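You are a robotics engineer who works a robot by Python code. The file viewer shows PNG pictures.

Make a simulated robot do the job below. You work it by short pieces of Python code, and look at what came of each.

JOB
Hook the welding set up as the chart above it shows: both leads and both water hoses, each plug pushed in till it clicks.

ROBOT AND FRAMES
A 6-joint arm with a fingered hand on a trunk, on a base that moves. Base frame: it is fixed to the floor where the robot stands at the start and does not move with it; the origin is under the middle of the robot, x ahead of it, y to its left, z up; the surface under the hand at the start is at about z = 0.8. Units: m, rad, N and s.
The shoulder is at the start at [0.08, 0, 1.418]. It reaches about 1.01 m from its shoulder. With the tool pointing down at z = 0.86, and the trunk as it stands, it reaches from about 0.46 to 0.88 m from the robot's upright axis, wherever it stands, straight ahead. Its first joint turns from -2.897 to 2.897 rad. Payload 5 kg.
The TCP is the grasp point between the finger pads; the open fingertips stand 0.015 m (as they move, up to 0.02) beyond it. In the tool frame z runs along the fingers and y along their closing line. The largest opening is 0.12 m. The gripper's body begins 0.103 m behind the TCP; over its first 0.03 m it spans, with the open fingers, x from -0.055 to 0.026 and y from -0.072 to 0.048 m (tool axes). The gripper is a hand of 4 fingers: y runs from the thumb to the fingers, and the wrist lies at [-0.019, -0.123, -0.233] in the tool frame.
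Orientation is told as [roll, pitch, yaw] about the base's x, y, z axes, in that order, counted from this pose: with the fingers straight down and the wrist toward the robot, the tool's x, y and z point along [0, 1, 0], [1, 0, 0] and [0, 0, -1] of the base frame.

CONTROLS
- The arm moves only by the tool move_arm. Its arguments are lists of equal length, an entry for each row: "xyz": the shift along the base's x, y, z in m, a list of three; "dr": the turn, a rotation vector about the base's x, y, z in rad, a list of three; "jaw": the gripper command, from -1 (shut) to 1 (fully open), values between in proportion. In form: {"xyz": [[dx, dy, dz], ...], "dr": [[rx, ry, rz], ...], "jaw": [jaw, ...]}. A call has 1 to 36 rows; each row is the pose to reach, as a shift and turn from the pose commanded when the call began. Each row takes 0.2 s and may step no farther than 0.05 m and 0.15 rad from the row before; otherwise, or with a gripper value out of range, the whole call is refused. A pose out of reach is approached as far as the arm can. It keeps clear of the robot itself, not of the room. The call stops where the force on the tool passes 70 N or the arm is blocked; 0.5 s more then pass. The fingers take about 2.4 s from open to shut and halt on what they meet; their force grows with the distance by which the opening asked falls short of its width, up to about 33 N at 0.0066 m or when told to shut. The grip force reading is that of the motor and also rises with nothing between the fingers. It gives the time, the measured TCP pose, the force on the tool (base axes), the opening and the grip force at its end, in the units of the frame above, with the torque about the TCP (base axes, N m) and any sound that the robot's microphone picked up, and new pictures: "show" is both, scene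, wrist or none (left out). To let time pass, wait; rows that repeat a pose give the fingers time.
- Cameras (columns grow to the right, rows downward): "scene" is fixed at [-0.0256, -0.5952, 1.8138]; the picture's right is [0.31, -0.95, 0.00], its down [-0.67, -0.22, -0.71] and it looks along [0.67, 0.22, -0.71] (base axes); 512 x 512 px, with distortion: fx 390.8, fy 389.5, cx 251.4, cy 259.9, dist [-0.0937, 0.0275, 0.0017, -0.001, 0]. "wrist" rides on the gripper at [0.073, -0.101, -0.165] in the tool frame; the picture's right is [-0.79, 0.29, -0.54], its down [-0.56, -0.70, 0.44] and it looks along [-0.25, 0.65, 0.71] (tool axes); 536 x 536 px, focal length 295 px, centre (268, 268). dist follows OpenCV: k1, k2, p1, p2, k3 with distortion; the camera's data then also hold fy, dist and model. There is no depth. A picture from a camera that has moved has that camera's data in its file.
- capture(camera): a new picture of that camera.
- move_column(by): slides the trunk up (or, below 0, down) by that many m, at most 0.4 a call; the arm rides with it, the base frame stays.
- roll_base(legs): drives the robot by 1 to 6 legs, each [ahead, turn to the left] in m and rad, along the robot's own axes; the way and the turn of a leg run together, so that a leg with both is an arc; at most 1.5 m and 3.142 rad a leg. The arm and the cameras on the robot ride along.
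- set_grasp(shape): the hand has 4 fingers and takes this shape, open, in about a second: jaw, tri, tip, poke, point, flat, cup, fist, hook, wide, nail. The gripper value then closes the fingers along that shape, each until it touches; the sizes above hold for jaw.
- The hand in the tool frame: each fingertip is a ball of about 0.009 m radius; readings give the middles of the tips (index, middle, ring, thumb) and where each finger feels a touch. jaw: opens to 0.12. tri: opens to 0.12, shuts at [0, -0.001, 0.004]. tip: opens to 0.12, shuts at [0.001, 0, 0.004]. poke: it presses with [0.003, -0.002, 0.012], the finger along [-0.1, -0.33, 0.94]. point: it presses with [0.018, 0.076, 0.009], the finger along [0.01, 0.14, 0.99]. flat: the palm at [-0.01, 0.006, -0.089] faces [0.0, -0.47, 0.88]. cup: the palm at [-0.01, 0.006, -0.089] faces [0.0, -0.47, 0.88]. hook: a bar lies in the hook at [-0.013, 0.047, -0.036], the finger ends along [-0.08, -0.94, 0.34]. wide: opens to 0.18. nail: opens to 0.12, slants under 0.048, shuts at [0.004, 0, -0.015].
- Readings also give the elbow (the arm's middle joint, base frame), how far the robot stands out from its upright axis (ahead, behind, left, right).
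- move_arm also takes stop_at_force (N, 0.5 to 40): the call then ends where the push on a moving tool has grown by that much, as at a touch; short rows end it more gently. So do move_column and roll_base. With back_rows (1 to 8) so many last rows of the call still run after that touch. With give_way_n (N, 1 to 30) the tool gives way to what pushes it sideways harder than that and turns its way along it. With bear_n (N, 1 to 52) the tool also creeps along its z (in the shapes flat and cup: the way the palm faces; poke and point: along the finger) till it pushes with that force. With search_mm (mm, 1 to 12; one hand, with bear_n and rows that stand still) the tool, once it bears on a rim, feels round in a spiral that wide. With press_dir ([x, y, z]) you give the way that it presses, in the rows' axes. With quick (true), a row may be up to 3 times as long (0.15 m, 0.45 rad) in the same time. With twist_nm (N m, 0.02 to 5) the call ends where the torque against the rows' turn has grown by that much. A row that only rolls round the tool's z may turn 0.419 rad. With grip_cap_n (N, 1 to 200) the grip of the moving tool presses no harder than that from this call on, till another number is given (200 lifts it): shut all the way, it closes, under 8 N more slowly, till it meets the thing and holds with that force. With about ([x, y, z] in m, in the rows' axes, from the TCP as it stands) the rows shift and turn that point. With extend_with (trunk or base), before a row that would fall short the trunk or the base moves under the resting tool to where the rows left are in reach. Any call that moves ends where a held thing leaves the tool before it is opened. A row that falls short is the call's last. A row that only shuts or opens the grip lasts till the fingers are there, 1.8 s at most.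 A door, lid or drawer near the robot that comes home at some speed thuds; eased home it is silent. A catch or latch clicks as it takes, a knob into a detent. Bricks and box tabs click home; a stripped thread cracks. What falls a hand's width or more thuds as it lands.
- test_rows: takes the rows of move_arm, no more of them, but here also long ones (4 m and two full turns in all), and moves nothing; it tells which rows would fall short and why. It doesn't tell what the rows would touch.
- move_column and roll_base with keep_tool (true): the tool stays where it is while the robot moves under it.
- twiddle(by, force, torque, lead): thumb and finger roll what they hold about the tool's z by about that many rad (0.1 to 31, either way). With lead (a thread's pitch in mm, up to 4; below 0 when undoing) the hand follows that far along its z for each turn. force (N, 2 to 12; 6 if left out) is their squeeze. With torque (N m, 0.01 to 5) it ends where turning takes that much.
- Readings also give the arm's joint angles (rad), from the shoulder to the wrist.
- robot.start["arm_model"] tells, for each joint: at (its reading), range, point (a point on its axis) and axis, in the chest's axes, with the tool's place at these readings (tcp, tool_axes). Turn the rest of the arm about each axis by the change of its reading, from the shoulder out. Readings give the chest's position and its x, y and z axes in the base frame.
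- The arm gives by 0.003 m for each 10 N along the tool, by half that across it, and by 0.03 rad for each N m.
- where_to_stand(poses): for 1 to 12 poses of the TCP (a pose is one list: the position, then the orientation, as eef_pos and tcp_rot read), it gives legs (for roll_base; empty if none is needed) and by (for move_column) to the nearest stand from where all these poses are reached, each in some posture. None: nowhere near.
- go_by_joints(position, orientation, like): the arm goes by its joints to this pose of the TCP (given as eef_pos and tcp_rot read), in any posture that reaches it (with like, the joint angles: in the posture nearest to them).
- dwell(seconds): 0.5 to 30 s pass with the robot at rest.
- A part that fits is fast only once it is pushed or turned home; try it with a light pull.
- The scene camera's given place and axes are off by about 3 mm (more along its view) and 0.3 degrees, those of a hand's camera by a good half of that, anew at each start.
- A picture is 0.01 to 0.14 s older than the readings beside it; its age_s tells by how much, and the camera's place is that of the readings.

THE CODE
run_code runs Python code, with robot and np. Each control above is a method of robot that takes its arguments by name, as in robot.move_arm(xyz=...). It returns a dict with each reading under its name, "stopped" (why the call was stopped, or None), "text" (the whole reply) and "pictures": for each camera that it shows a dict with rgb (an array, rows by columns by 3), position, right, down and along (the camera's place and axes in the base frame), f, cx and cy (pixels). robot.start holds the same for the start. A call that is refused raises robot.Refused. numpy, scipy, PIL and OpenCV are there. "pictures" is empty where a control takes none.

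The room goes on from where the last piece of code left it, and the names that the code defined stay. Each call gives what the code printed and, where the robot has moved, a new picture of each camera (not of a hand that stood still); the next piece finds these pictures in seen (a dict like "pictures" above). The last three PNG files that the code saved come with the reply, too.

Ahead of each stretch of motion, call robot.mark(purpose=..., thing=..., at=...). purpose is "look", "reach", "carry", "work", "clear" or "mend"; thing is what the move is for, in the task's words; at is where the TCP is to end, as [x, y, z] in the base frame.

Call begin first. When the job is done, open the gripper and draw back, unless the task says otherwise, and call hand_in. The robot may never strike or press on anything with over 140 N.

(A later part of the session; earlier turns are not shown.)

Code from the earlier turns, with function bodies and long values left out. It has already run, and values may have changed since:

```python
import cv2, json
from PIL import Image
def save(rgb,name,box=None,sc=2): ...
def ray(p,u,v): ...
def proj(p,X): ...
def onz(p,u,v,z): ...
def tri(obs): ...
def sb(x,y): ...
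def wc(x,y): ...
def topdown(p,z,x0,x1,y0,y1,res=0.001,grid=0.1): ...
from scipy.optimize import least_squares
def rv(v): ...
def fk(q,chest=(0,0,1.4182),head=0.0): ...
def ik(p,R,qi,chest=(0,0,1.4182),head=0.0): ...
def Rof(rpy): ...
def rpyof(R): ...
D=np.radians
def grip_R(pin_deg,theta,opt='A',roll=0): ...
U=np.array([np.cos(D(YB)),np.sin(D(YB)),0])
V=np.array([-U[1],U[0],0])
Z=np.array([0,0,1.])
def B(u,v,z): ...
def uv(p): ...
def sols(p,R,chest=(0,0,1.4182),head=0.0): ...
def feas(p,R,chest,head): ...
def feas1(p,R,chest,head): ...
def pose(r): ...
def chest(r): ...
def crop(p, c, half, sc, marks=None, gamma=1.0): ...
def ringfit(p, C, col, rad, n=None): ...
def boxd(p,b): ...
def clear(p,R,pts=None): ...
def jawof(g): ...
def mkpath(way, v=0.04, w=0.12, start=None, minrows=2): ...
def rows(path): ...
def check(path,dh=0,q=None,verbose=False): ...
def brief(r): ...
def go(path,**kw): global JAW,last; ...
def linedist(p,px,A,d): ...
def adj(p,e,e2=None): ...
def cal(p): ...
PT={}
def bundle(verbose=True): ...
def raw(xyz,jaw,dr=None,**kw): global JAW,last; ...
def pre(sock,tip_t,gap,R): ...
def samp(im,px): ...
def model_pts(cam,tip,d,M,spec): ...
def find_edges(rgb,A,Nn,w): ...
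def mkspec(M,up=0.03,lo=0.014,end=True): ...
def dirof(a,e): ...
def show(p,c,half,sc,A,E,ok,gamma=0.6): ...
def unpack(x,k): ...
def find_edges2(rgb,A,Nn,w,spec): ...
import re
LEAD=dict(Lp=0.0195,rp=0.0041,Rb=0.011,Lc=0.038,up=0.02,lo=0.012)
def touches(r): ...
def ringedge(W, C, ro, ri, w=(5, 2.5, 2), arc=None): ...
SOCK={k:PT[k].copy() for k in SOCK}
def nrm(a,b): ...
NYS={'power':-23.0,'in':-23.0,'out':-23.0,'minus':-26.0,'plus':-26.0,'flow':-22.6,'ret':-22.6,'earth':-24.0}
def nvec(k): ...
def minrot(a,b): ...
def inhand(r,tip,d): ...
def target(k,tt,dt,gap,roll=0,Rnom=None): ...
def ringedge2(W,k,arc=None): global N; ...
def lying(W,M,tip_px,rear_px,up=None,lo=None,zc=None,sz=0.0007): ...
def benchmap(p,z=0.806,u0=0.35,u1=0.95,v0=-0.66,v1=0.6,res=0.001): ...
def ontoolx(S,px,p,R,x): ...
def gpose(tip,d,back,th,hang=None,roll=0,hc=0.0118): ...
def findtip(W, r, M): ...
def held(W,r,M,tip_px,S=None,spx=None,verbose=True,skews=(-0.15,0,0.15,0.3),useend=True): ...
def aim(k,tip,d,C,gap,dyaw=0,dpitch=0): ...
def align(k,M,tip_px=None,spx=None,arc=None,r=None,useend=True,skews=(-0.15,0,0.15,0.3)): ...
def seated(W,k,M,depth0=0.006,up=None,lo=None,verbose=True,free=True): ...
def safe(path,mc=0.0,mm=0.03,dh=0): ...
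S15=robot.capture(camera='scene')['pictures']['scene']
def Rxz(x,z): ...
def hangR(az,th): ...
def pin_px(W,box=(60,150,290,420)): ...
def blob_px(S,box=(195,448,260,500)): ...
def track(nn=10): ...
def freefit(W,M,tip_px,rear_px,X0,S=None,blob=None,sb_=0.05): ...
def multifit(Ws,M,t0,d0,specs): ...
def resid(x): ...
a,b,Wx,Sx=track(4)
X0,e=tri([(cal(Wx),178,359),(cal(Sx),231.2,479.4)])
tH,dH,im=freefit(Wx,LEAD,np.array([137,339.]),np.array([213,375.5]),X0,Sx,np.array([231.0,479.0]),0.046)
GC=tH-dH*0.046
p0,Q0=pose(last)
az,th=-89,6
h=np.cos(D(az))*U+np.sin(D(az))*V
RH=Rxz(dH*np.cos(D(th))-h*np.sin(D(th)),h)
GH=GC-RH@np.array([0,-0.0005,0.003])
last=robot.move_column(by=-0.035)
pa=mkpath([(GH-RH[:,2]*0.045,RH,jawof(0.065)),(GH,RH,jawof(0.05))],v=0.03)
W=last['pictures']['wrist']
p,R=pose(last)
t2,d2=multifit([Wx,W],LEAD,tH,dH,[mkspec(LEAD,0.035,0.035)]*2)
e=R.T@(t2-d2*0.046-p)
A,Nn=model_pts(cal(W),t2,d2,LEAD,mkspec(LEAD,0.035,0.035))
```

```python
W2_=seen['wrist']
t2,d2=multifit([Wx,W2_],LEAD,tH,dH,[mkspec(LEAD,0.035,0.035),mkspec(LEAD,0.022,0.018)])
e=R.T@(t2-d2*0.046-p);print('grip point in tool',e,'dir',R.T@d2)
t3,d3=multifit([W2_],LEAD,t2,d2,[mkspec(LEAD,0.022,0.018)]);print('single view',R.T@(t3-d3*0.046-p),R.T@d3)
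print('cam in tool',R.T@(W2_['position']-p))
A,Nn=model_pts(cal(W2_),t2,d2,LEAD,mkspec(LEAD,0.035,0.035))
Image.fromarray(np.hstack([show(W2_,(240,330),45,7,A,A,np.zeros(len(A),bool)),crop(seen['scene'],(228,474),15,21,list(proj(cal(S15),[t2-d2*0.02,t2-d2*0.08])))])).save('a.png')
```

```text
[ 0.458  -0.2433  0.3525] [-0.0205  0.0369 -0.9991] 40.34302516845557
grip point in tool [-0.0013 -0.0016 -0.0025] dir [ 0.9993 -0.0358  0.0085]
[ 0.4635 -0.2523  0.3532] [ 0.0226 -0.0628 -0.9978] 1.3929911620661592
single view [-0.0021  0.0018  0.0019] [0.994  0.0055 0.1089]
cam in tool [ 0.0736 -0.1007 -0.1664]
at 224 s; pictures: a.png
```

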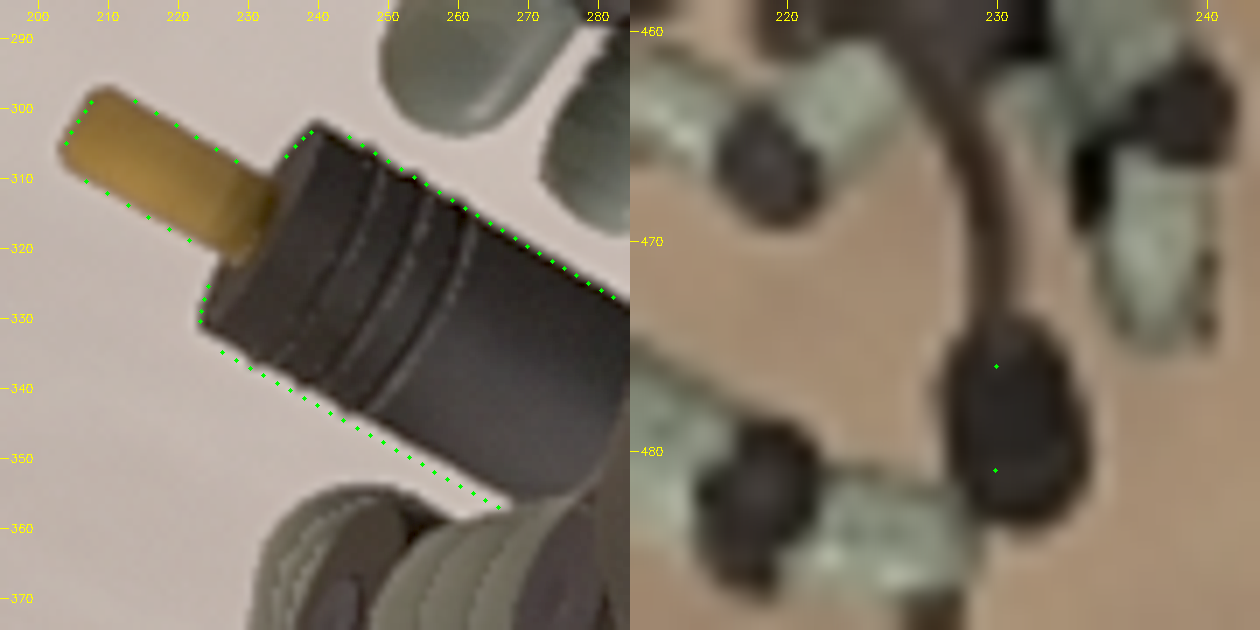

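```python
sh=R@np.array([-0.0015,0.0005,-0.001])
raw([sh*0.7,sh,sh,sh],[jawof(0.036),jawof(0.028),-1,-1],grip_cap_n=22,show='both')
def tpts(r):
    l=[x for x in r['text'].split('\n') if x.startswith('touch')]
    return [np.array(eval(m)) for m in re.findall(r'\[[-\d., e]+\]',l[0])] if l else []
import inspect
_held_src_patch=True
def held(W,r,M,tip_px,S=None,spx=None,verbose=True,skews=(-0.15,0,0.15,0.3),useend=True):
    p,R=pose(r);cam=cal(W);tt=tpts(r)
    a,b=np.mean(tt[:-1],0),tt[-1];mid=p+R@((a+b)/2);cl=R[:,1]
    o,rr=ray(cam,*tip_px);sp=mkspec(M,M['up'],M['lo'],useend);best=None
    if spx is not None: inits=[tri([(cam,*tip_px),(cal(S),*spx)])[0]]
    else: inits=[o+rr*(((mid-o)@cl+sk*(M['Lp']+M['Lc']*0.75))/(rr@cl)) for sk in skews]
    for tip in inits:
        d0=(tip-mid)/np.linalg.norm(tip-mid);e1=np.cross(d0,cl);e1/=np.linalg.norm(e1);e2=np.cross(d0,e1)
        def dd(x):
            q=d0+x[3]*e1+x[4]*e2;return q/np.linalg.norm(q)
        x=np.r_[tip,0,0]
        for w in(4,3,2,2):
            A,Nn=model_pts(cam,x[:3],dd(x),M,sp);E,ok=find_edges2(W['rgb'],A,Nn,w,sp)
            def f(x):
                d=dd(x);A,Nn=model_pts(cam,x[:3],d,M,sp);w_=mid-x[:3];off=w_-(w_@d)*d
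                res=np.r_[(((A-E)*Nn).sum(1))[ok]/0.7,(off@cl)/0.0008,(off@np.cross(cl,d))/0.002,(d@cl)/0.2]
                if spx is not None: res=np.r_[res,(proj(cal(S),x[:3])[0]-spx)/0.4]
                return res
            o_=least_squares(f,x,loss='soft_l1',f_scale=1.5,x_scale=np.r_[[1e-3]*3,.01,.01],max_nfev=12);x=o_.x
        d=dd(x);A,Nn=model_pts(cam,x[:3],d,M,sp)
        im=np.sqrt(W['rgb'].astype(np.float32));g=np.linalg.norm(samp(im,A+Nn)-samp(im,A-Nn),axis=1)
        score=np.sqrt(g).mean()*40-o_.cost*0.3
        if best is None or score>best[0]: best=(score,x,d,o_,A,E,ok)
    score,x,d,o_,A,E,ok=best;cov=np.linalg.inv(o_.jac.T@o_.jac);w_=mid-x[:3];dT=R.T@d
    ft=np.array(r['fingertips']);cen=p+R@((ft[:len(tt)-1].mean(0)+ft[3])/2);out=np.cross(d,cl);out*=np.sign(out@R[:,2])/np.linalg.norm(out)
    if verbose: print('tip uvz',uv(x[:3]),'yaw %.1f pitch %.1f'%(np.degrees(np.arctan2(d[1],d[0])),np.degrees(np.arcsin(d[2]))),'| in hand: theta %.1f skew %.1f'%(np.degrees(np.arctan2(dT[2],dT[0])),np.degrees(np.arcsin(dT[1]))),'grip at %.4f'%(-w_@d),'axis outward of tip centres %.4f'%((x[:3]-cen)@out),'y off %.4f'%((w_-(w_@d)*d)@cl),'cost %.1f'%o_.cost)
    return x[:3],d,show(W,A.mean(0),45,7,A,E,ok)
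W=last['pictures']['wrist'];tip,d,im=held(W,last,LEAD,findtip(W,last,LEAD),skews=(-0.1,0,0.1));Image.fromarray(im).save('a.png')
```

```text
t 225.8 uvz [ 0.4625 -0.2456  0.3995] stopped None F(uvz) [ 0.1 -0.1 -1.2] T [0.0, 0.02, -0.01] gap 0.0227 grip 22.2 q [0.511, 0.323, 0.0, 1.36, 1.115, -0.311, -2.632]
mean force: [0.0, 0.17, -0.03]
fingertips: [[0.0109, 0.0185, 0.0036], [-0.012, 0.0179, 0.0044], [-0.0338, -0.0071, -0.0758], [0.001, -0.0163, 0.0015]]
touch: [[0.0115, 0.0133, 0.0037], [-0.012, 0.0116, 0.001], -, [0.0007, -0.0102, -0.0002]]
joints allow a turn about the tool's z of: [0.0, -2.967]
tip uvz [ 0.4675 -0.2507  0.3539] yaw -74.7 pitch -83.9 | in hand: theta 7.6 skew 3.0 grip at 0.0457 axis outward of tip centres -0.0014 y off -0.0008 cost 3.8
at 226 s; pictures: scene, wrist, a.png
```

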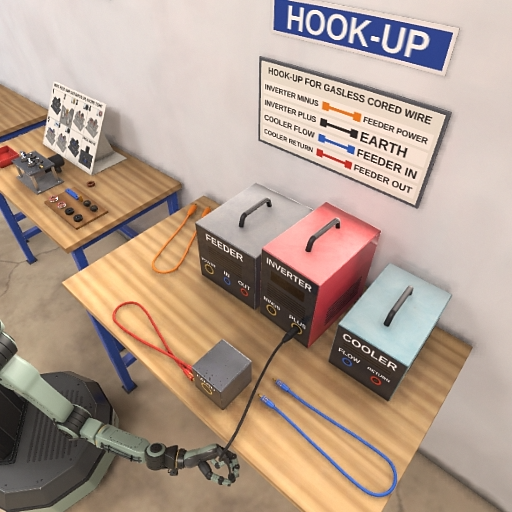

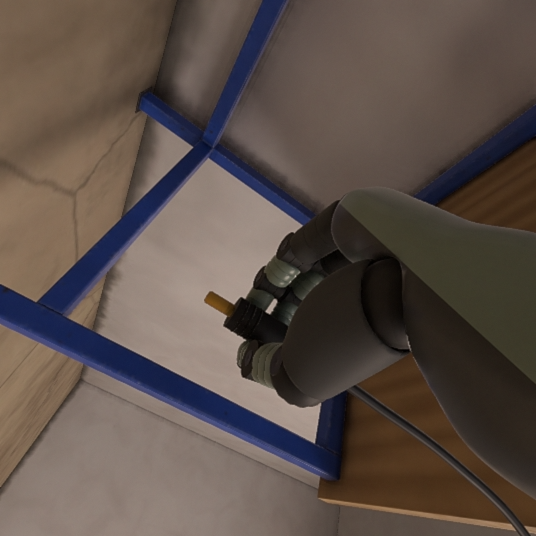

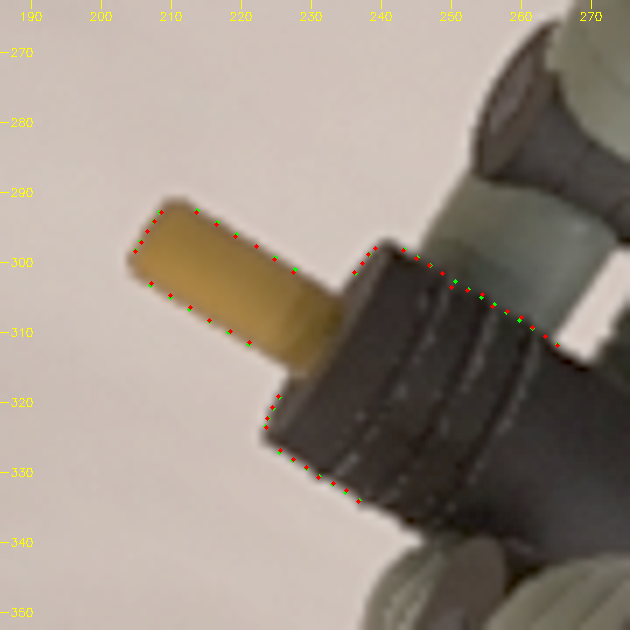

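```python
robot.mark(purpose="carry",thing="black lead, second plug, to EARTH",at=B(0.43,-0.145,0.865).tolist())
Qb=Rxz(B(0.22,0.87,-0.45),B(0.0,-0.46,-0.89))
pa=mkpath([(B(0.35,-0.10,0.49),Qb,-1)],v=0.035,w=0.11);q=check(pa)
c,hd=chest(last)
print([clear(pa[0][-1]+d_*Z,Qb,fk(q,c+d_*Z,hd)[2]) for d_ in(0.1,0.2,0.25,0.3,0.35,0.4)])
RE=grip_R(NYS['earth'],7)
pb=mkpath([(B(0.40,-0.143,0.865),RE,-1)],start=(pa[0][-1]+0.4*Z,Qb));check(pb,0.4,q)
go(safe(pa),show='wrist')
W=last['pictures']['wrist'];tip,d,im=held(W,last,LEAD,findtip(W,last,LEAD),skews=(-0.1,0,0.1));Image.fromarray(im).save('a.png')
```

```text
rows 11 ikerr 0.0000 margin 0.28 jump 0.35 clear (np.float64(0.096), 'palm2', 'bench') q end [ 0.71  0.44  2.04  0.52 -1.72 -1.04]
[(np.float64(0.051), 'palm2', 'bench'), (np.float64(0.032), 'idx', 'bench'), (np.float64(0.032), 'idx', 'bench'), (np.float64(0.04), 'idx', 'bench'), (np.float64(0.077), 'idx', 'bench'), (np.float64(0.091), 'idx', 'earth')]
rows 14 ikerr 0.0000 margin 0.29 jump 0.11 clear (np.float64(0.077), 'idx', 'earth') q end [ 0.48  0.57  1.8  -0.16 -1.72  0.38]
rows 11 ikerr 0.0000 margin 0.28 clear (np.float64(0.096), 'palm2', 'bench') q end [ 0.71  0.44  2.04  0.52 -1.72 -1.04]
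t 228.5 uvz [ 0.3488 -0.1001  0.49  ] stopped None F(uvz) [ 0.3 -0.5 -0.6] T [-0.04, 0.1, 0.04] gap 0.0226 grip 22.4 q [0.716, 0.435, 0.0, 2.044, 0.52, -1.719, -1.049]
fingertips: [[0.0096, 0.0188, 0.0041], [-0.0111, 0.0187, 0.0046], [-0.0325, -0.0044, -0.0784], [-0.001, -0.0162, 0.0021]]
touch: [[0.01, 0.0137, 0.0027], [-0.0114, 0.0132, 0.0012], -, [0.0005, -0.0099, 0.0007]]
joints allow a turn about the tool's z of: [2.618, -0.524]
tip uvz [ 0.361  -0.0655  0.4637] yaw 50.7 pitch -36.9 | in hand: theta 10.0 skew -0.1 grip at 0.0449 axis outward of tip centres -0.0039 y off -0.0010 cost 2.6
at 228 s; pictures: scene, wrist, a.png
```

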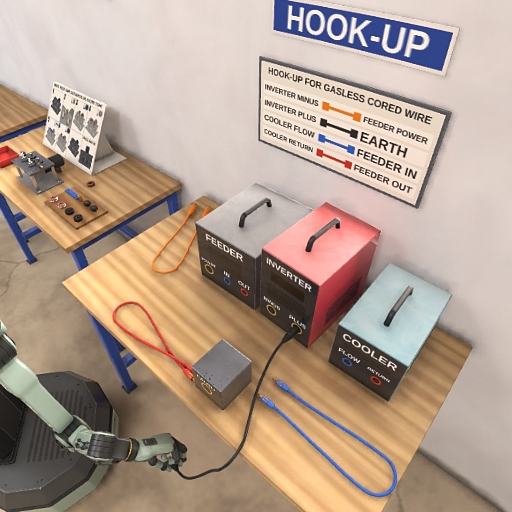

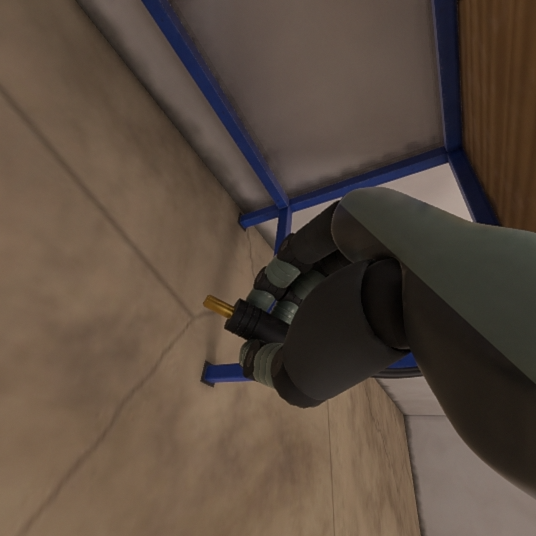

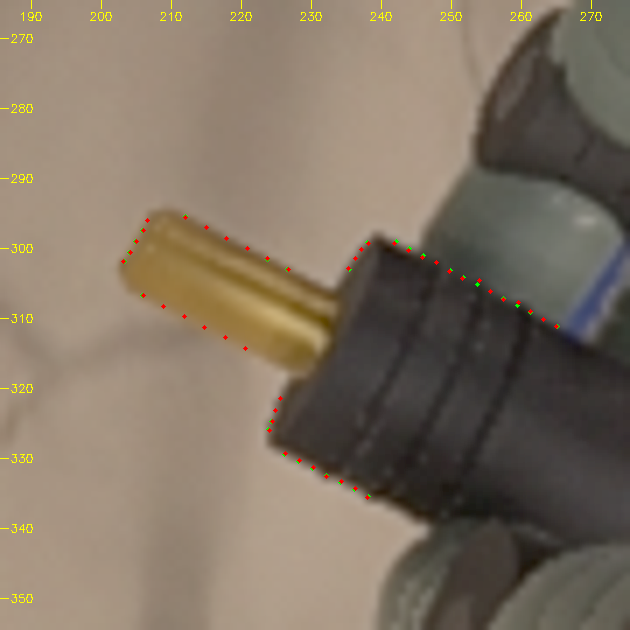

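```python
last=robot.move_column(by=0.4);brief(last)
W=robot.capture(camera='wrist')['pictures']['wrist']
if len(tpts(last))==3:
    tip,d,im=held(W,last,LEAD,findtip(W,last,LEAD),skews=(0,));Image.fromarray(im).save('a.png')
```

```text
t 233.9 uvz [ 0.349  -0.1011  0.8892] stopped None F(uvz) [-0.4  0.2 -0.8] T [0.02, -0.05, 0.05] gap 0.0227 grip 22.3 q [0.716, 0.435, 0.0, 2.039, 0.522, -1.717, -1.049]
fingertips: [[0.0096, 0.0188, 0.0041], [-0.0123, 0.0186, 0.0043], [-0.0325, -0.0044, -0.0784], [0.0002, -0.0155, 0.0013]]
touch: [[0.0098, 0.0131, 0.0028], [-0.0106, 0.0124, 0.0009], -, [0.0003, -0.0087, 0.0001]]
tip uvz [ 0.3639 -0.0645  0.8644] yaw 48.3 pitch -34.5 | in hand: theta 8.1 skew 2.3 grip at 0.0464 axis outward of tip centres -0.0042 y off -0.0013 cost 12.1
at 234 s; pictures: scene, wrist, a.png
```

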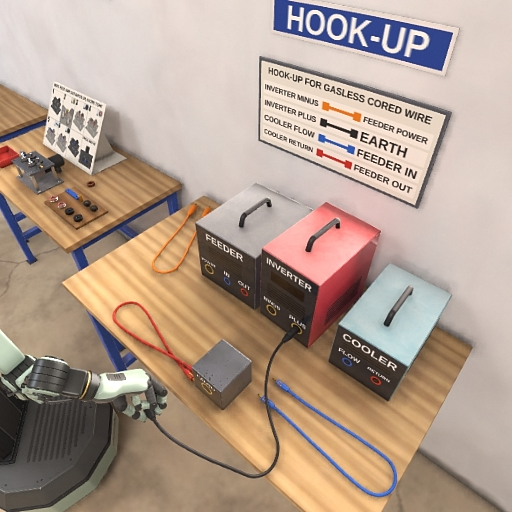

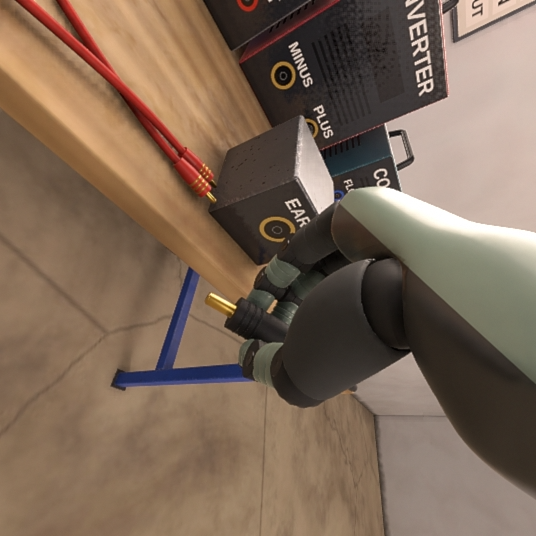

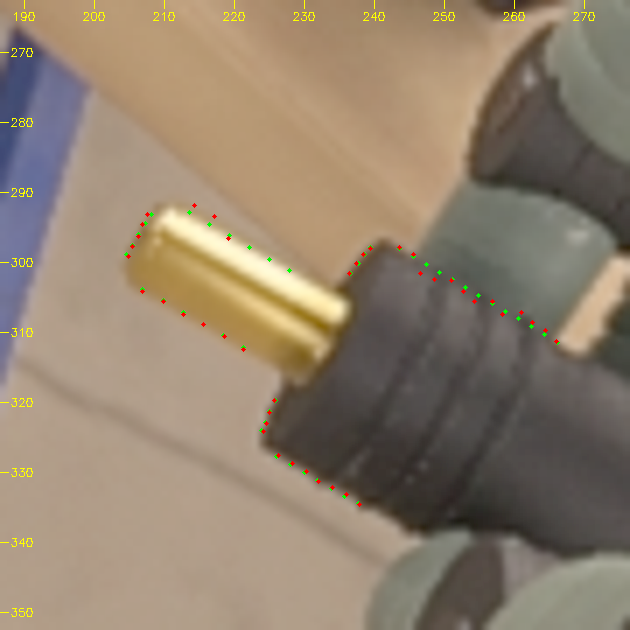

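```python
SOCK['earth']=PT['earth'].copy()
tt,dt=inhand(last,tip,d)
PP,RP=target('earth',tt,dt,0.038,Rnom=grip_R(NYS['earth'],8))
go(safe(mkpath([(PP,RP,-1)],v=0.03,w=0.11)),show='both')
tip,d,C=align('earth',LEAD,skews=(0,0.1))
```

```text
rows 14 ikerr 0.0000 margin 0.30 clear (np.float64(0.067), 'idx', 'earth') q end [ 0.48  0.56  1.78 -0.12 -1.69  0.37]
t 237.2 uvz [ 0.4158 -0.1437  0.8612] stopped None F(uvz) [ 1.1  0.4 -2.9] T [0.04, -0.06, 0.04] gap 0.0227 grip 22.2 q [0.471, 0.567, 0.0, 1.777, -0.126, -1.696, 0.379]
fingertips: [[0.0096, 0.0188, 0.0041], [-0.0123, 0.0186, 0.0043], [-0.0325, -0.0044, -0.0784], [0.0002, -0.0155, 0.0013]]
touch: [[0.0092, 0.0131, 0.0039], [-0.0122, 0.0128, 0.0004], -, [-0.0003, -0.0083, 0.0003]]
joints allow a turn about the tool's z of: [0.873, -2.094]
tip uvz [ 0.4598 -0.1417  0.861 ] yaw -21.3 pitch 1.4 | in hand: theta 6.6 skew -0.5 grip at 0.0448 axis outward of tip centres -0.0015 y off 0.0022 cost 7.8
ring px [158.221  264.7213] scale 0.995 ring shift [-0.0017  0.0008 -0.0008]
tip-socket: along -0.0379 left 0.0030 up -0.0000 | yaw err 2.7 pitch 1.4
at 237 s; pictures: scene, wrist, a.png
```

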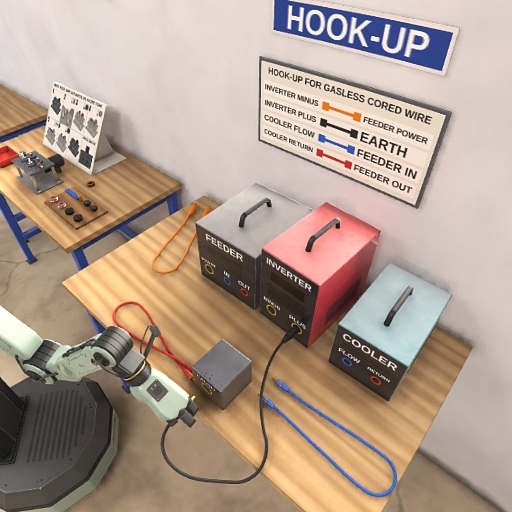

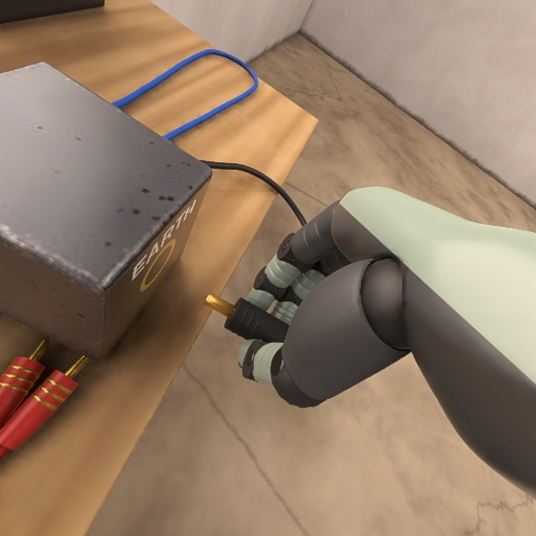

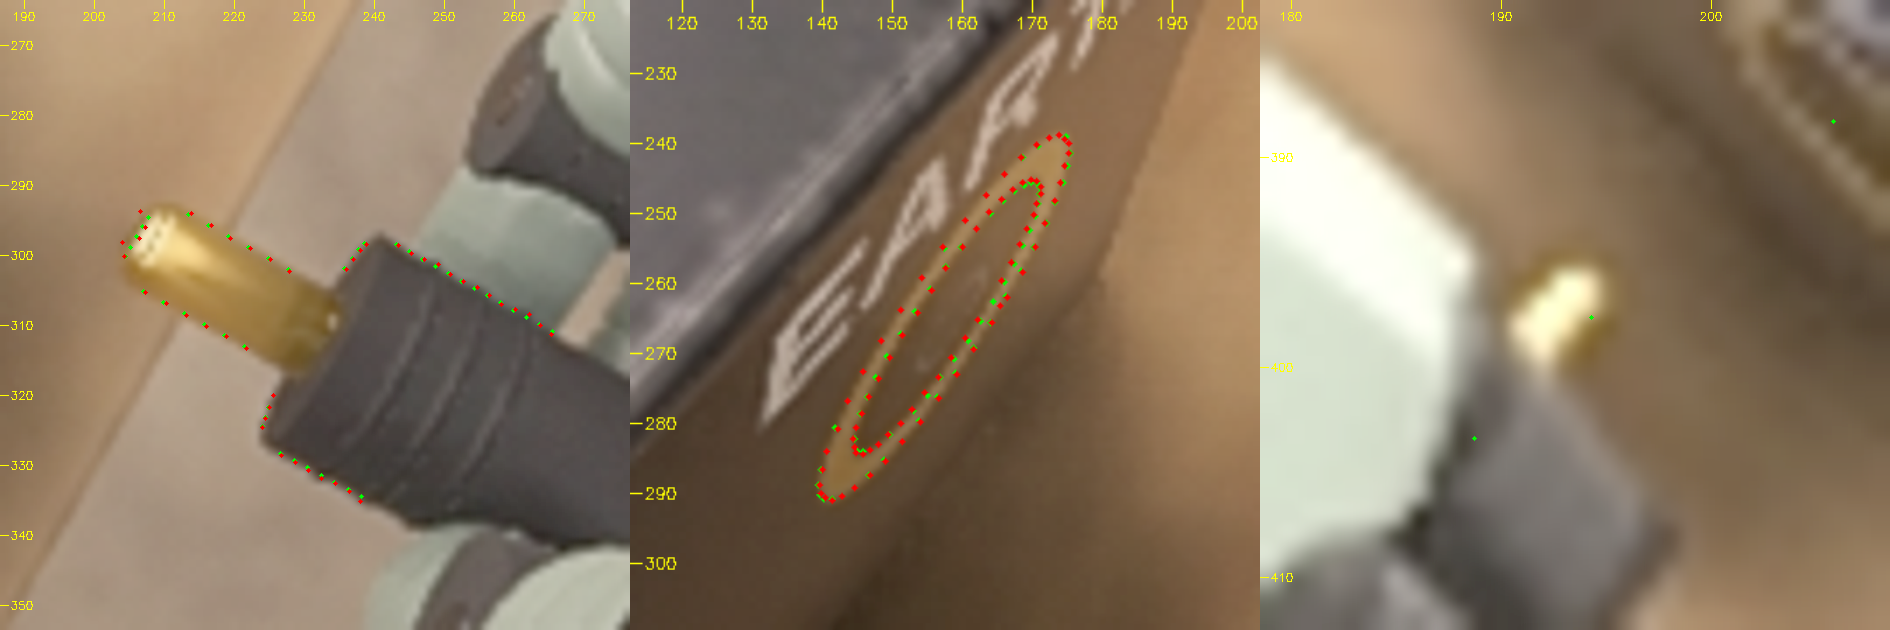

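```python
W18=last['pictures']['wrist'];S18=last['pictures']['scene'];cam=cal(W18);Mc=np.stack([cam['right'],cam['down'],cam['along']])
print('tip in camera',Mc@(tip-cam['position']),Mc@d)
for Wt in(W18,seen['wrist']):
    t3,d3=multifit([Wt],LEAD,tip,d,[[s_ for s_ in mkspec(LEAD,0.02,0.012,False)]]);print(Mc@(t3-cam['position']),Mc@d3)
p,R=pose(last);print('cam in tool',R.T@(W18['position']-p))
tb,db,_=held(W18,last,LEAD,(207,297),S18,(194.3,397.0))
P1,R1=aim('earth',tip,d,C,0.005)
robot.mark(purpose="work",thing="black lead plug into EARTH",at=(P1+0.025*nvec('earth')).tolist())
go(safe(mkpath([(P1,R1,-1)],v=0.015,w=0.05)),show='both')
W=last['pictures']['wrist'];S=last['pictures']['scene']
tip2,d2,im=held(W,last,LEAD,(207,297),skews=(0,));e=tip2-C;n=nvec('earth');L=np.cross(Z,n)
print('along %.4f left %.4f up %.4f'%(e@n,e@L,e@Z))
Image.fromarray(np.hstack([cv2.resize(crop(W,(215,300),45,7,list(proj(cal(W),[C,tip2])),0.6),(630,630)),crop(S,(204,391),15,21,list(proj(cal(S),[tip2,tip2-d2*.02,C])),0.7)])).save('a.png')
```

```text
tip in camera [-0.0412  0.0197  0.1972] [-0.847  -0.5017 -0.1757]
[ 0.46   -0.1407  0.8629] [0.9992 0.0366 0.0174] 1.173757747480356
[-0.0409  0.0193  0.1951] [-0.8473 -0.5052 -0.1637]
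[ 0.46   -0.1408  0.8627] [0.9993 0.0339 0.0126] 1.1628182087906298
[-0.041   0.0193  0.1953] [-0.8487 -0.5046 -0.1584]
cam in tool [ 0.073  -0.105  -0.1651]
tip uvz [ 0.4598 -0.1411  0.8621] yaw -20.9 pitch 2.3 | in hand: theta 5.8 skew -0.9 grip at 0.0449 axis outward of tip centres -0.0019 y off 0.0025 cost 8.7
rows 4 ikerr 0.0000 margin 0.32 clear (np.float64(0.035), 'idx', 'earth') q end [ 0.4   0.61  1.7  -0.21 -1.69  0.45]
t 239.0 uvz [ 0.4469 -0.142   0.8643] stopped None F(uvz) [ 0.1  0.1 -0.9] T [-0.03, -0.02, 0.05] gap 0.0227 grip 21.6 q [0.398, 0.606, 0.0, 1.714, -0.213, -1.693, 0.452]
fingertips: [[0.0096, 0.0188, 0.0041], [-0.0123, 0.0186, 0.0043], [-0.0325, -0.0044, -0.0784], [0.0002, -0.0155, 0.0013]]
touch: [[0.0102, 0.0126, 0.003], [-0.0108, 0.0134, 0.0013], -, [0.0003, -0.0084, -0.0009]]
joints allow a turn about the tool's z of: [0.873, -2.443]
tip uvz [ 0.4921 -0.1457  0.8633] yaw -25.6 pitch -1.8 | in hand: theta 8.6 skew 1.2 grip at 0.0452 axis outward of tip centres -0.0032 y off -0.0001 cost 1.7
along -0.0056 left -0.0009 up 0.0023
at 239 s; pictures: scene, wrist, a.png
```

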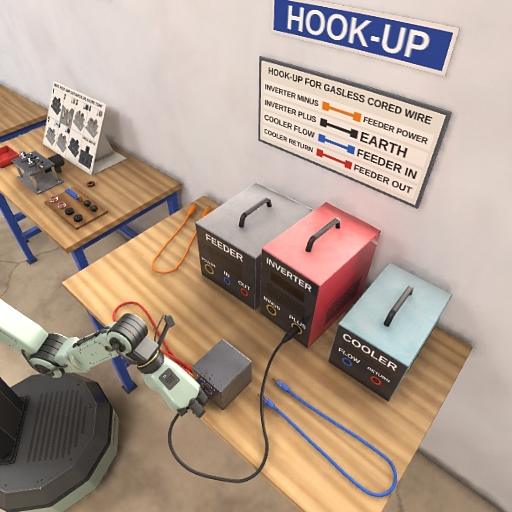

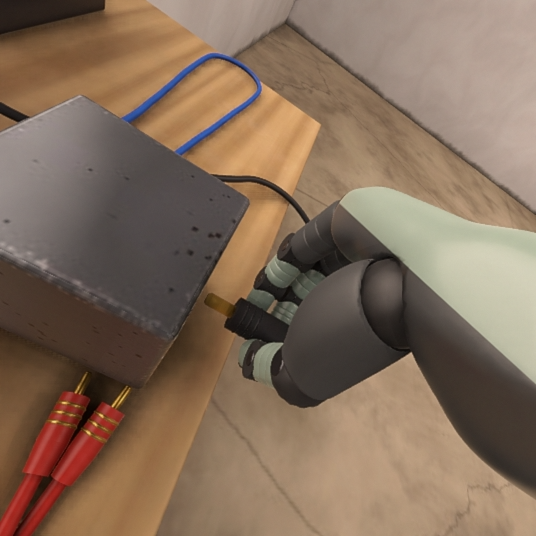

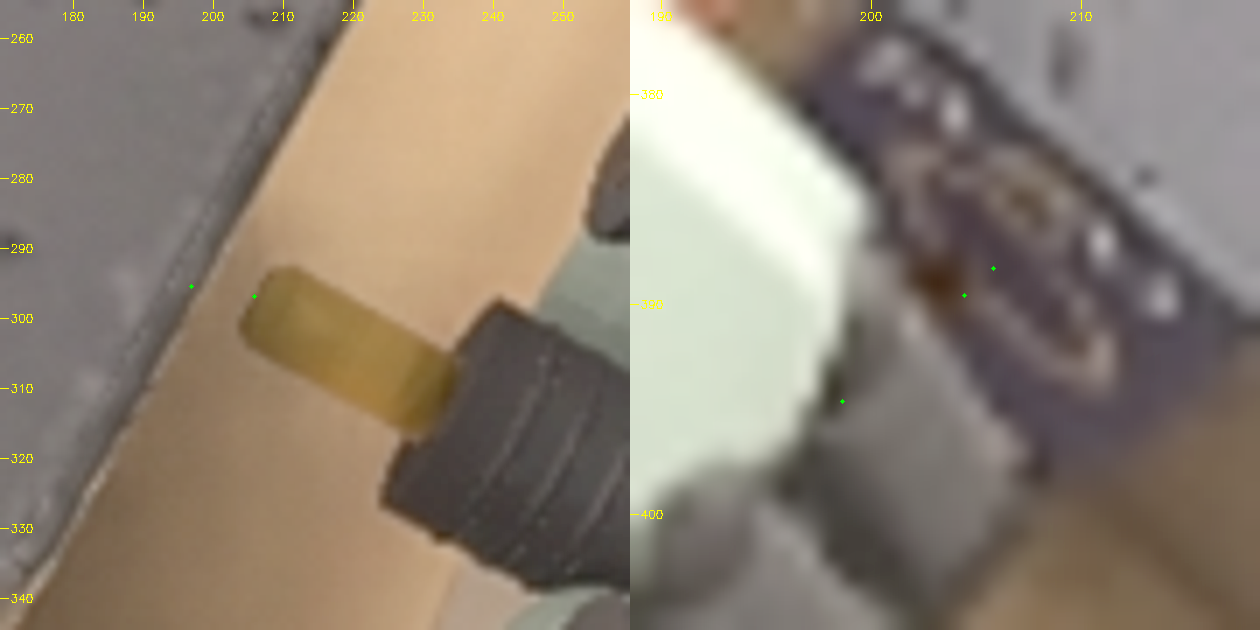

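```python
cor=-0.0005*L-0.0024*Z
raw([cor+n*x for x in(0.002,0.005,0.008,0.011,0.015,0.019,0.022)],-1,stop_at_force=6,show='both')
W=last['pictures']['wrist'];S=last['pictures']['scene']
Image.fromarray(np.hstack([crop(W,(225,305),45,7,None,0.6),crop(S,(204,391),15,21,None,0.7)])).save('a.png')
```

```text
t 240.7 uvz [ 0.4562 -0.145   0.8597] stopped stopped in row 6: the force on the tool changed by as much as was asked; the commanded pose now lies on the row's line, as far along as the tool got F(uvz) [ 0.4 -1.  -1.1] T [0.02, 0.03, -0.03] gap 0.022 grip 21.7 q [0.384, 0.614, 0.0, 1.688, -0.225, -1.681, 0.466]
fingertips: [[0.0105, 0.0193, 0.003], [-0.0111, 0.0177, 0.004], [-0.0325, -0.0044, -0.0784], [0.0015, -0.0161, 0.0022]]
touch: [[0.0115, 0.0134, 0.0029], [-0.01, 0.0136, 0.0013], -, [0.0007, -0.0102, 0.0]]
joints allow a turn about the tool's z of: [0.873, -2.443]
stopped in row 6: the force on the tool changed by as much as was asked; the commanded pose now lies on the row's line, as far along as the tool got
at 241 s; pictures: scene, wrist, a.png
```

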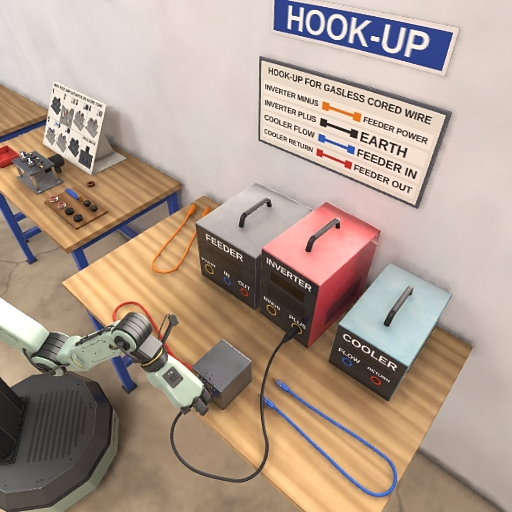

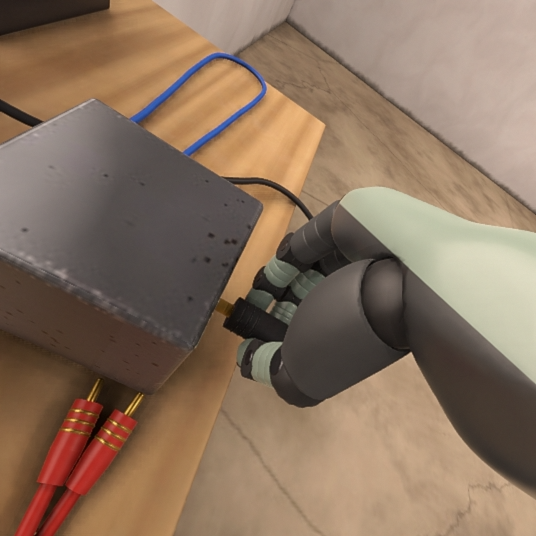

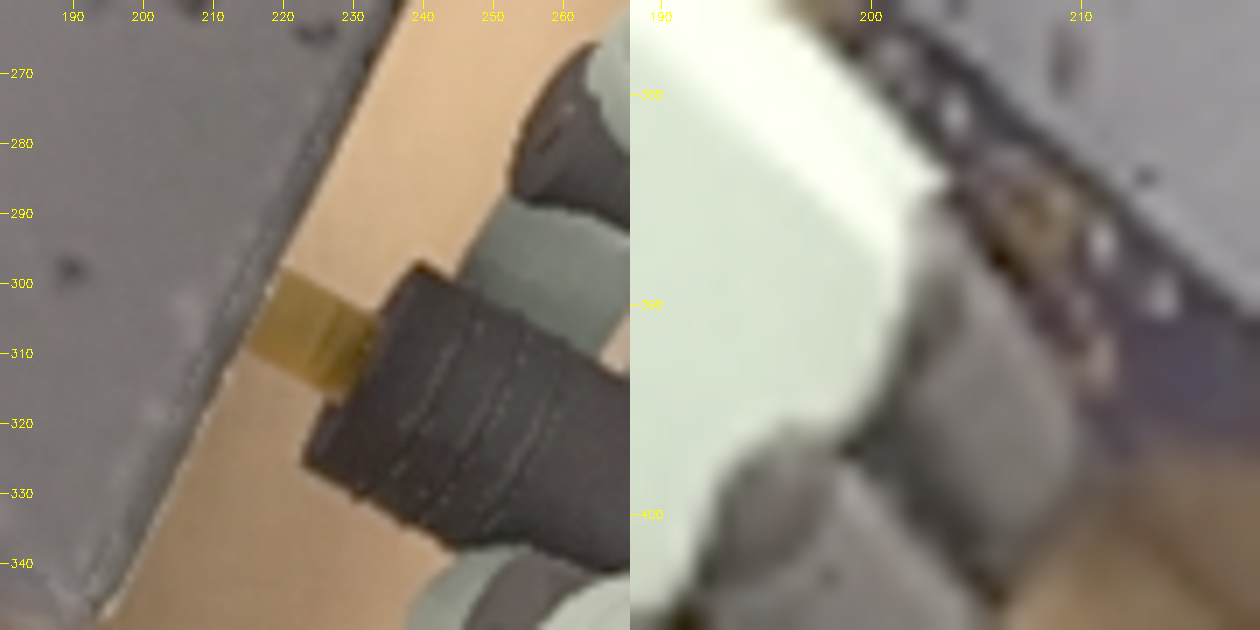

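```python
W19=last['pictures']['wrist'];r19=last
def spot(W,X,rad=5):
    c=proj(cal(W),X)[0];g=W['rgb'].astype(np.float32).mean(2);x0,y0=int(round(c[0])),int(round(c[1]))
    pt=g[y0-rad:y0+rad+1,x0-rad:x0+rad+1];w=np.clip(np.median(g[y0-12:y0+13,x0-12:x0+13])-pt-6,0,None);yy,xx=np.mgrid[-rad:rad+1,-rad:rad+1]
    return c,np.array([x0+(w*xx).sum()/w.sum(),y0+(w*yy).sum()/w.sum()])
for Wt in(W18,W19):
    print([ (k,spot(Wt,PT[k],6 if k!='cd' else 9)[0].round(1),spot(Wt,PT[k],6 if k!='cd' else 9)[1].round(1)) for k in('a','b','cd')])
p,R=pose(last);print('cam in tool',R.T@(W19['position']-p))
sp=[s_ for s_ in mkspec(LEAD,0.02,0.012,False) if not(s_[0]=='pin' and s_[1]<0.009)]
cam=cal(W19);t0_=cam['position']+np.stack([cam['right'],cam['down'],cam['along']],1)@np.array([-0.0418,0.0193,0.1955])
d0_=np.stack([cam['right'],cam['down'],cam['along']],1)@np.array([-0.8473,-0.5052,-0.1637])
t3,d3=multifit([W19],LEAD,t0_,d0_,[sp]);e=t3-SOCK['earth'];print('along %.4f left %.4f up %.4f'%(e@n,e@L,e@Z))
Image.fromarray(crop(W19,(225,270),70,8,list(proj(cam,[PT['a'],PT['b'],PT['cd'],t3,SOCK['earth']])),0.7)).save('a.png')
```

```text
[('a', array([145.2, 189.8]), array([145. , 190.3])), ('b', array([135.9, 210.7]), array([135.7, 211.3])), ('cd', array([165.9, 197.5]), array([166.3, 198.1]))]
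[('a', array([212. , 233.1]), array([210.7, 235. ])), ('b', array([208.4, 257.7]), array([207.1, 259.6])), ('cd', array([231.6, 239.7]), array([231.6, 242.1]))]
cam in tool [ 0.073  -0.1038 -0.163 ]
[ 0.5022 -0.1476  0.8551] [ 0.9988 -0.0336 -0.0353] 0.9485526097378063
along 0.0028 left -0.0021 up -0.0067
at 241 s; pictures: a.png
```

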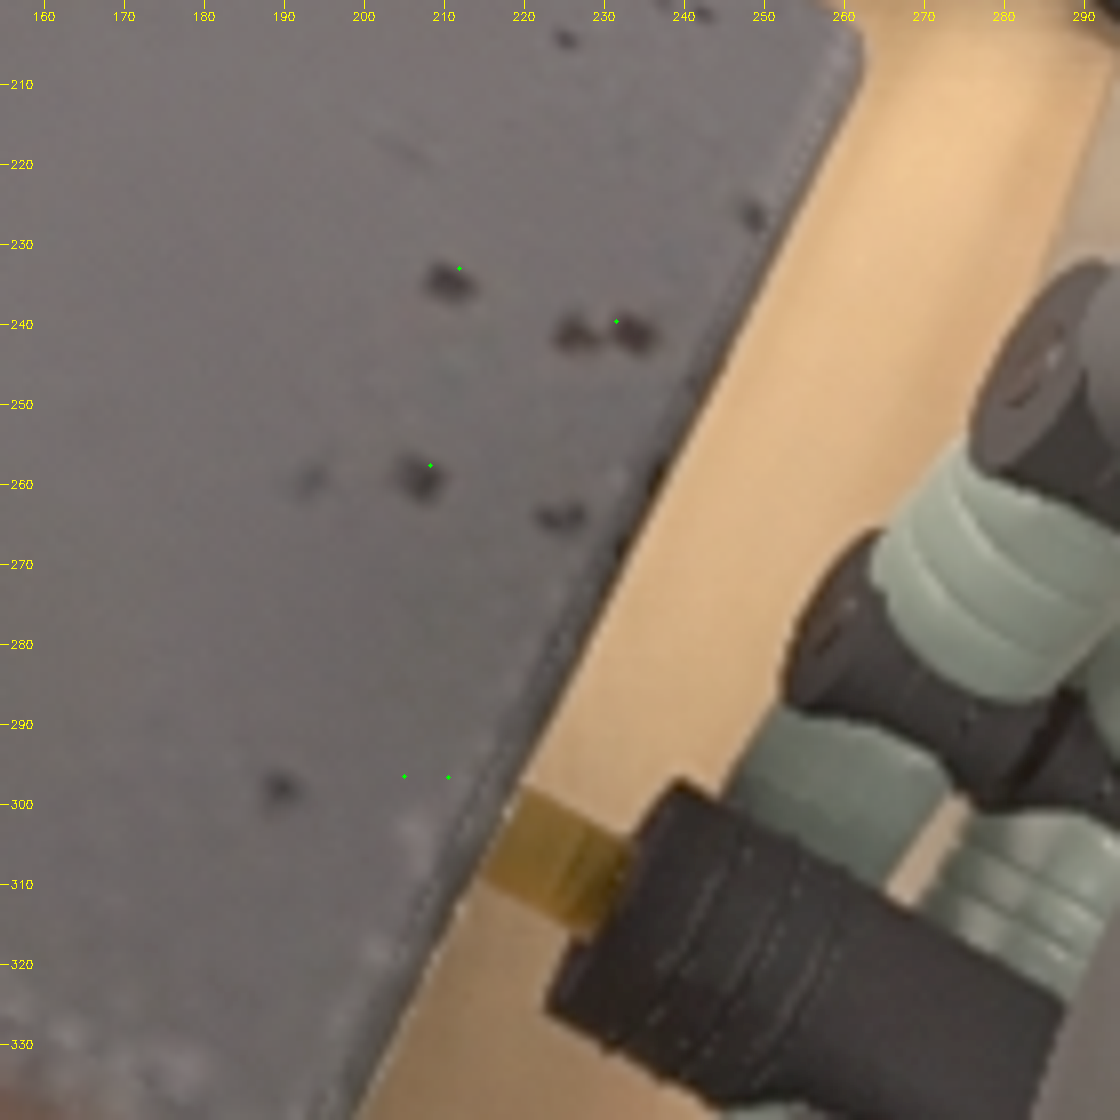

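```python
cor=0.0018*L+0.0036*Z
raw([cor*0.7,cor,cor+n*0.002,cor+n*0.005,cor+n*0.009,cor+n*0.013,cor+n*0.016],-1,stop_at_force=6,show='both')
W=last['pictures']['wrist']
print([ (k,(spot(W,PT[k],6)[1]-spot(W,PT[k],6)[0]).round(1)) for k in('a','b')])
Image.fromarray(crop(W,(235,290),60,8,None,0.7)).save('a.png')
```

```text
t 242.3 uvz [ 0.4571 -0.1422  0.8611] stopped stopped in row 6: the force on the tool changed by as much as was asked; the commanded pose now lies on the row's line, as far along as the tool got F(uvz) [-1.1 -2.2 -4.3] T [0.06, 0.03, -0.04] gap 0.0216 grip 22.3 q [0.377, 0.62, 0.0, 1.691, -0.236, -1.695, 0.469]
fingertips: [[0.0118, 0.02, 0.004], [-0.0111, 0.0177, 0.004], [-0.0325, -0.0044, -0.0784], [0.0015, -0.0161, 0.0022]]
touch: [[0.0112, 0.0141, 0.0034], [-0.011, 0.0115, 0.0005], -, [0.0016, -0.0083, 0.0003]]
joints allow a turn about the tool's z of: [0.873, -2.443]
stopped in row 6: the force on the tool changed by as much as was asked; the commanded pose now lies on the row's line, as far along as the tool got
[('a', array([ 1.4, -0.2])), ('b', array([ 1.6, -0.4]))]
at 242 s; pictures: scene, wrist, a.png
```

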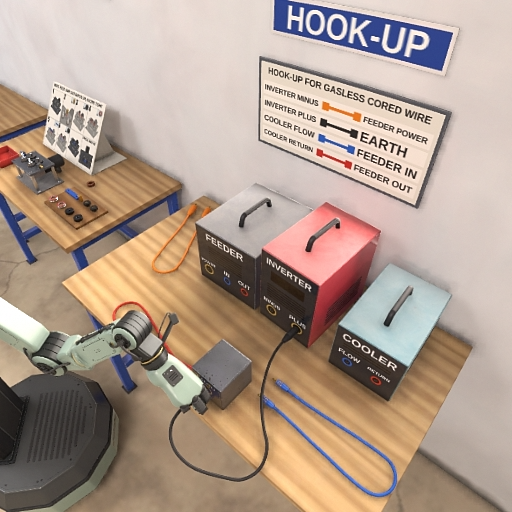

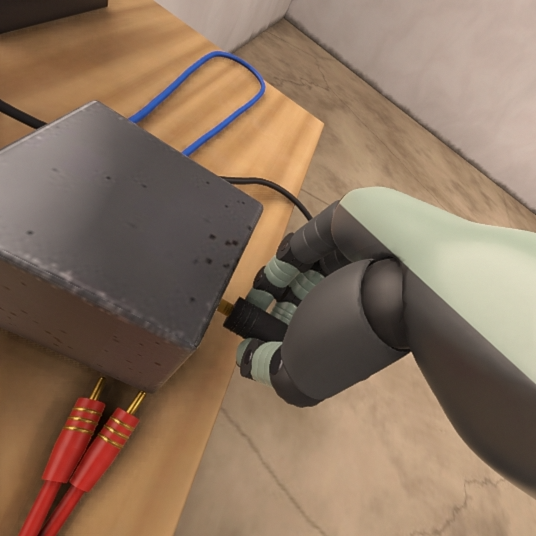

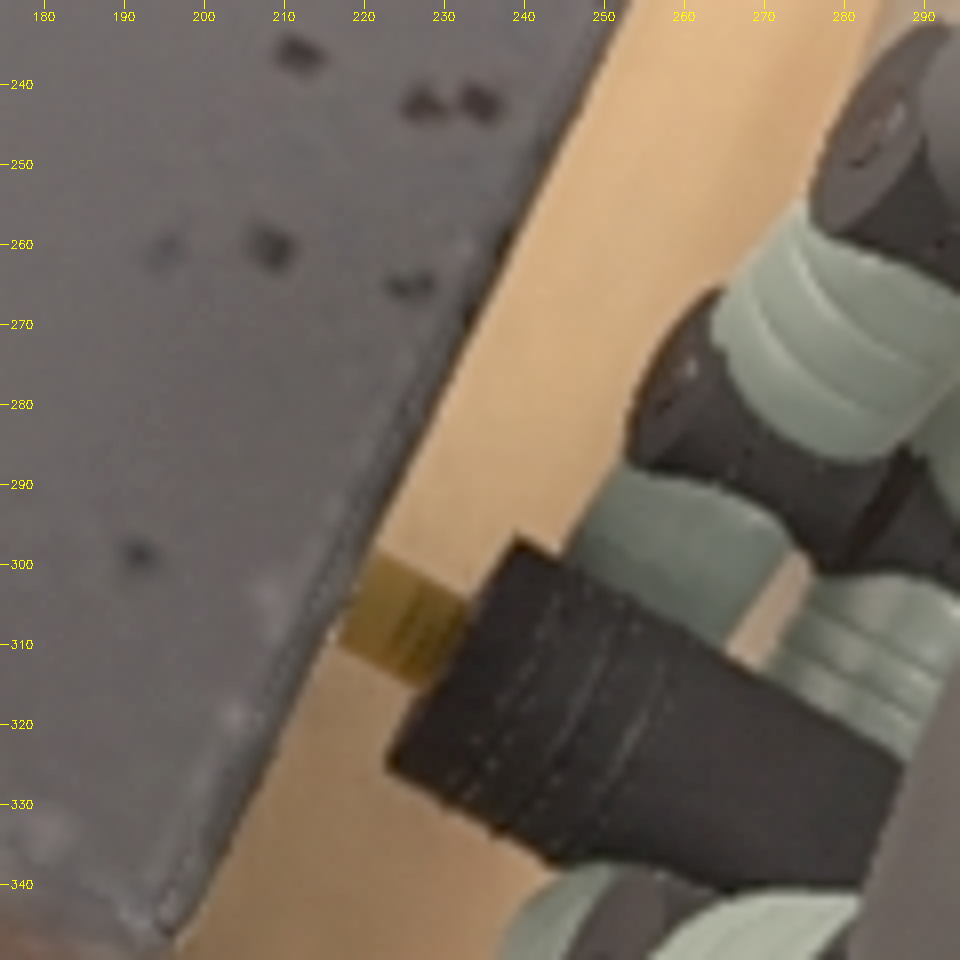

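```python
cor=-0.0012*L-0.0022*Z
raw([cor*0.7,cor,cor],-1)
raw([[0,0,0]]*7,-1,bear_n=15,give_way_n=1.0,press_dir=n.tolist(),show='both')
W=last['pictures']['wrist']
print([ (k,(spot(W,PT[k],6)[1]-spot(W,PT[k],6)[0]).round(1)) for k in('a','b')])
Image.fromarray(crop(W,(245,300),60,8,None,0.7)).save('a.png')
```

```text
t 243.0 uvz [ 0.4565 -0.1423  0.8607] stopped None F(uvz) [-1.7 -1.5 -2.9] T [0.02, 0.01, -0.05] gap 0.0216 grip 22.3 q [0.377, 0.618, 0.0, 1.688, -0.236, -1.691, 0.471]
fingertips: [[0.0104, 0.0186, 0.0039], [-0.0111, 0.0177, 0.004], [-0.0325, -0.0044, -0.0784], [0.0015, -0.0161, 0.0022]]
touch: [[0.0109, 0.0127, 0.0045], [-0.0105, 0.0126, 0.0012], -, [0.0009, -0.0088, 0.0007]]
joints allow a turn about the tool's z of: [0.873, -2.443]
t 244.9 uvz [ 0.4667 -0.1442  0.8594] stopped None F(uvz) [-8.1 -0.8 -2.5] T [0.0, -0.01, -0.03] gap 0.0223 grip 22.2 q [0.361, 0.63, 0.0, 1.658, -0.248, -1.677, 0.489]
mean force: [-6.33, 1.44, -3.17]
fingertips: [[0.0104, 0.0186, 0.0039], [-0.0107, 0.0193, 0.0037], [-0.0325, -0.0044, -0.0784], [-0.0013, -0.0171, 0.0016]]
touch: [[0.0103, 0.0132, 0.0022], [-0.0105, 0.013, 0.0018], -, [0.0002, -0.0088, -0.0008]]
joints allow a turn about the tool's z of: [0.873, -2.269]
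[('a', array([1.2, 0.5])), ('b', array([1.3, 0.2]))]
at 245 s; pictures: scene, wrist, a.png
```

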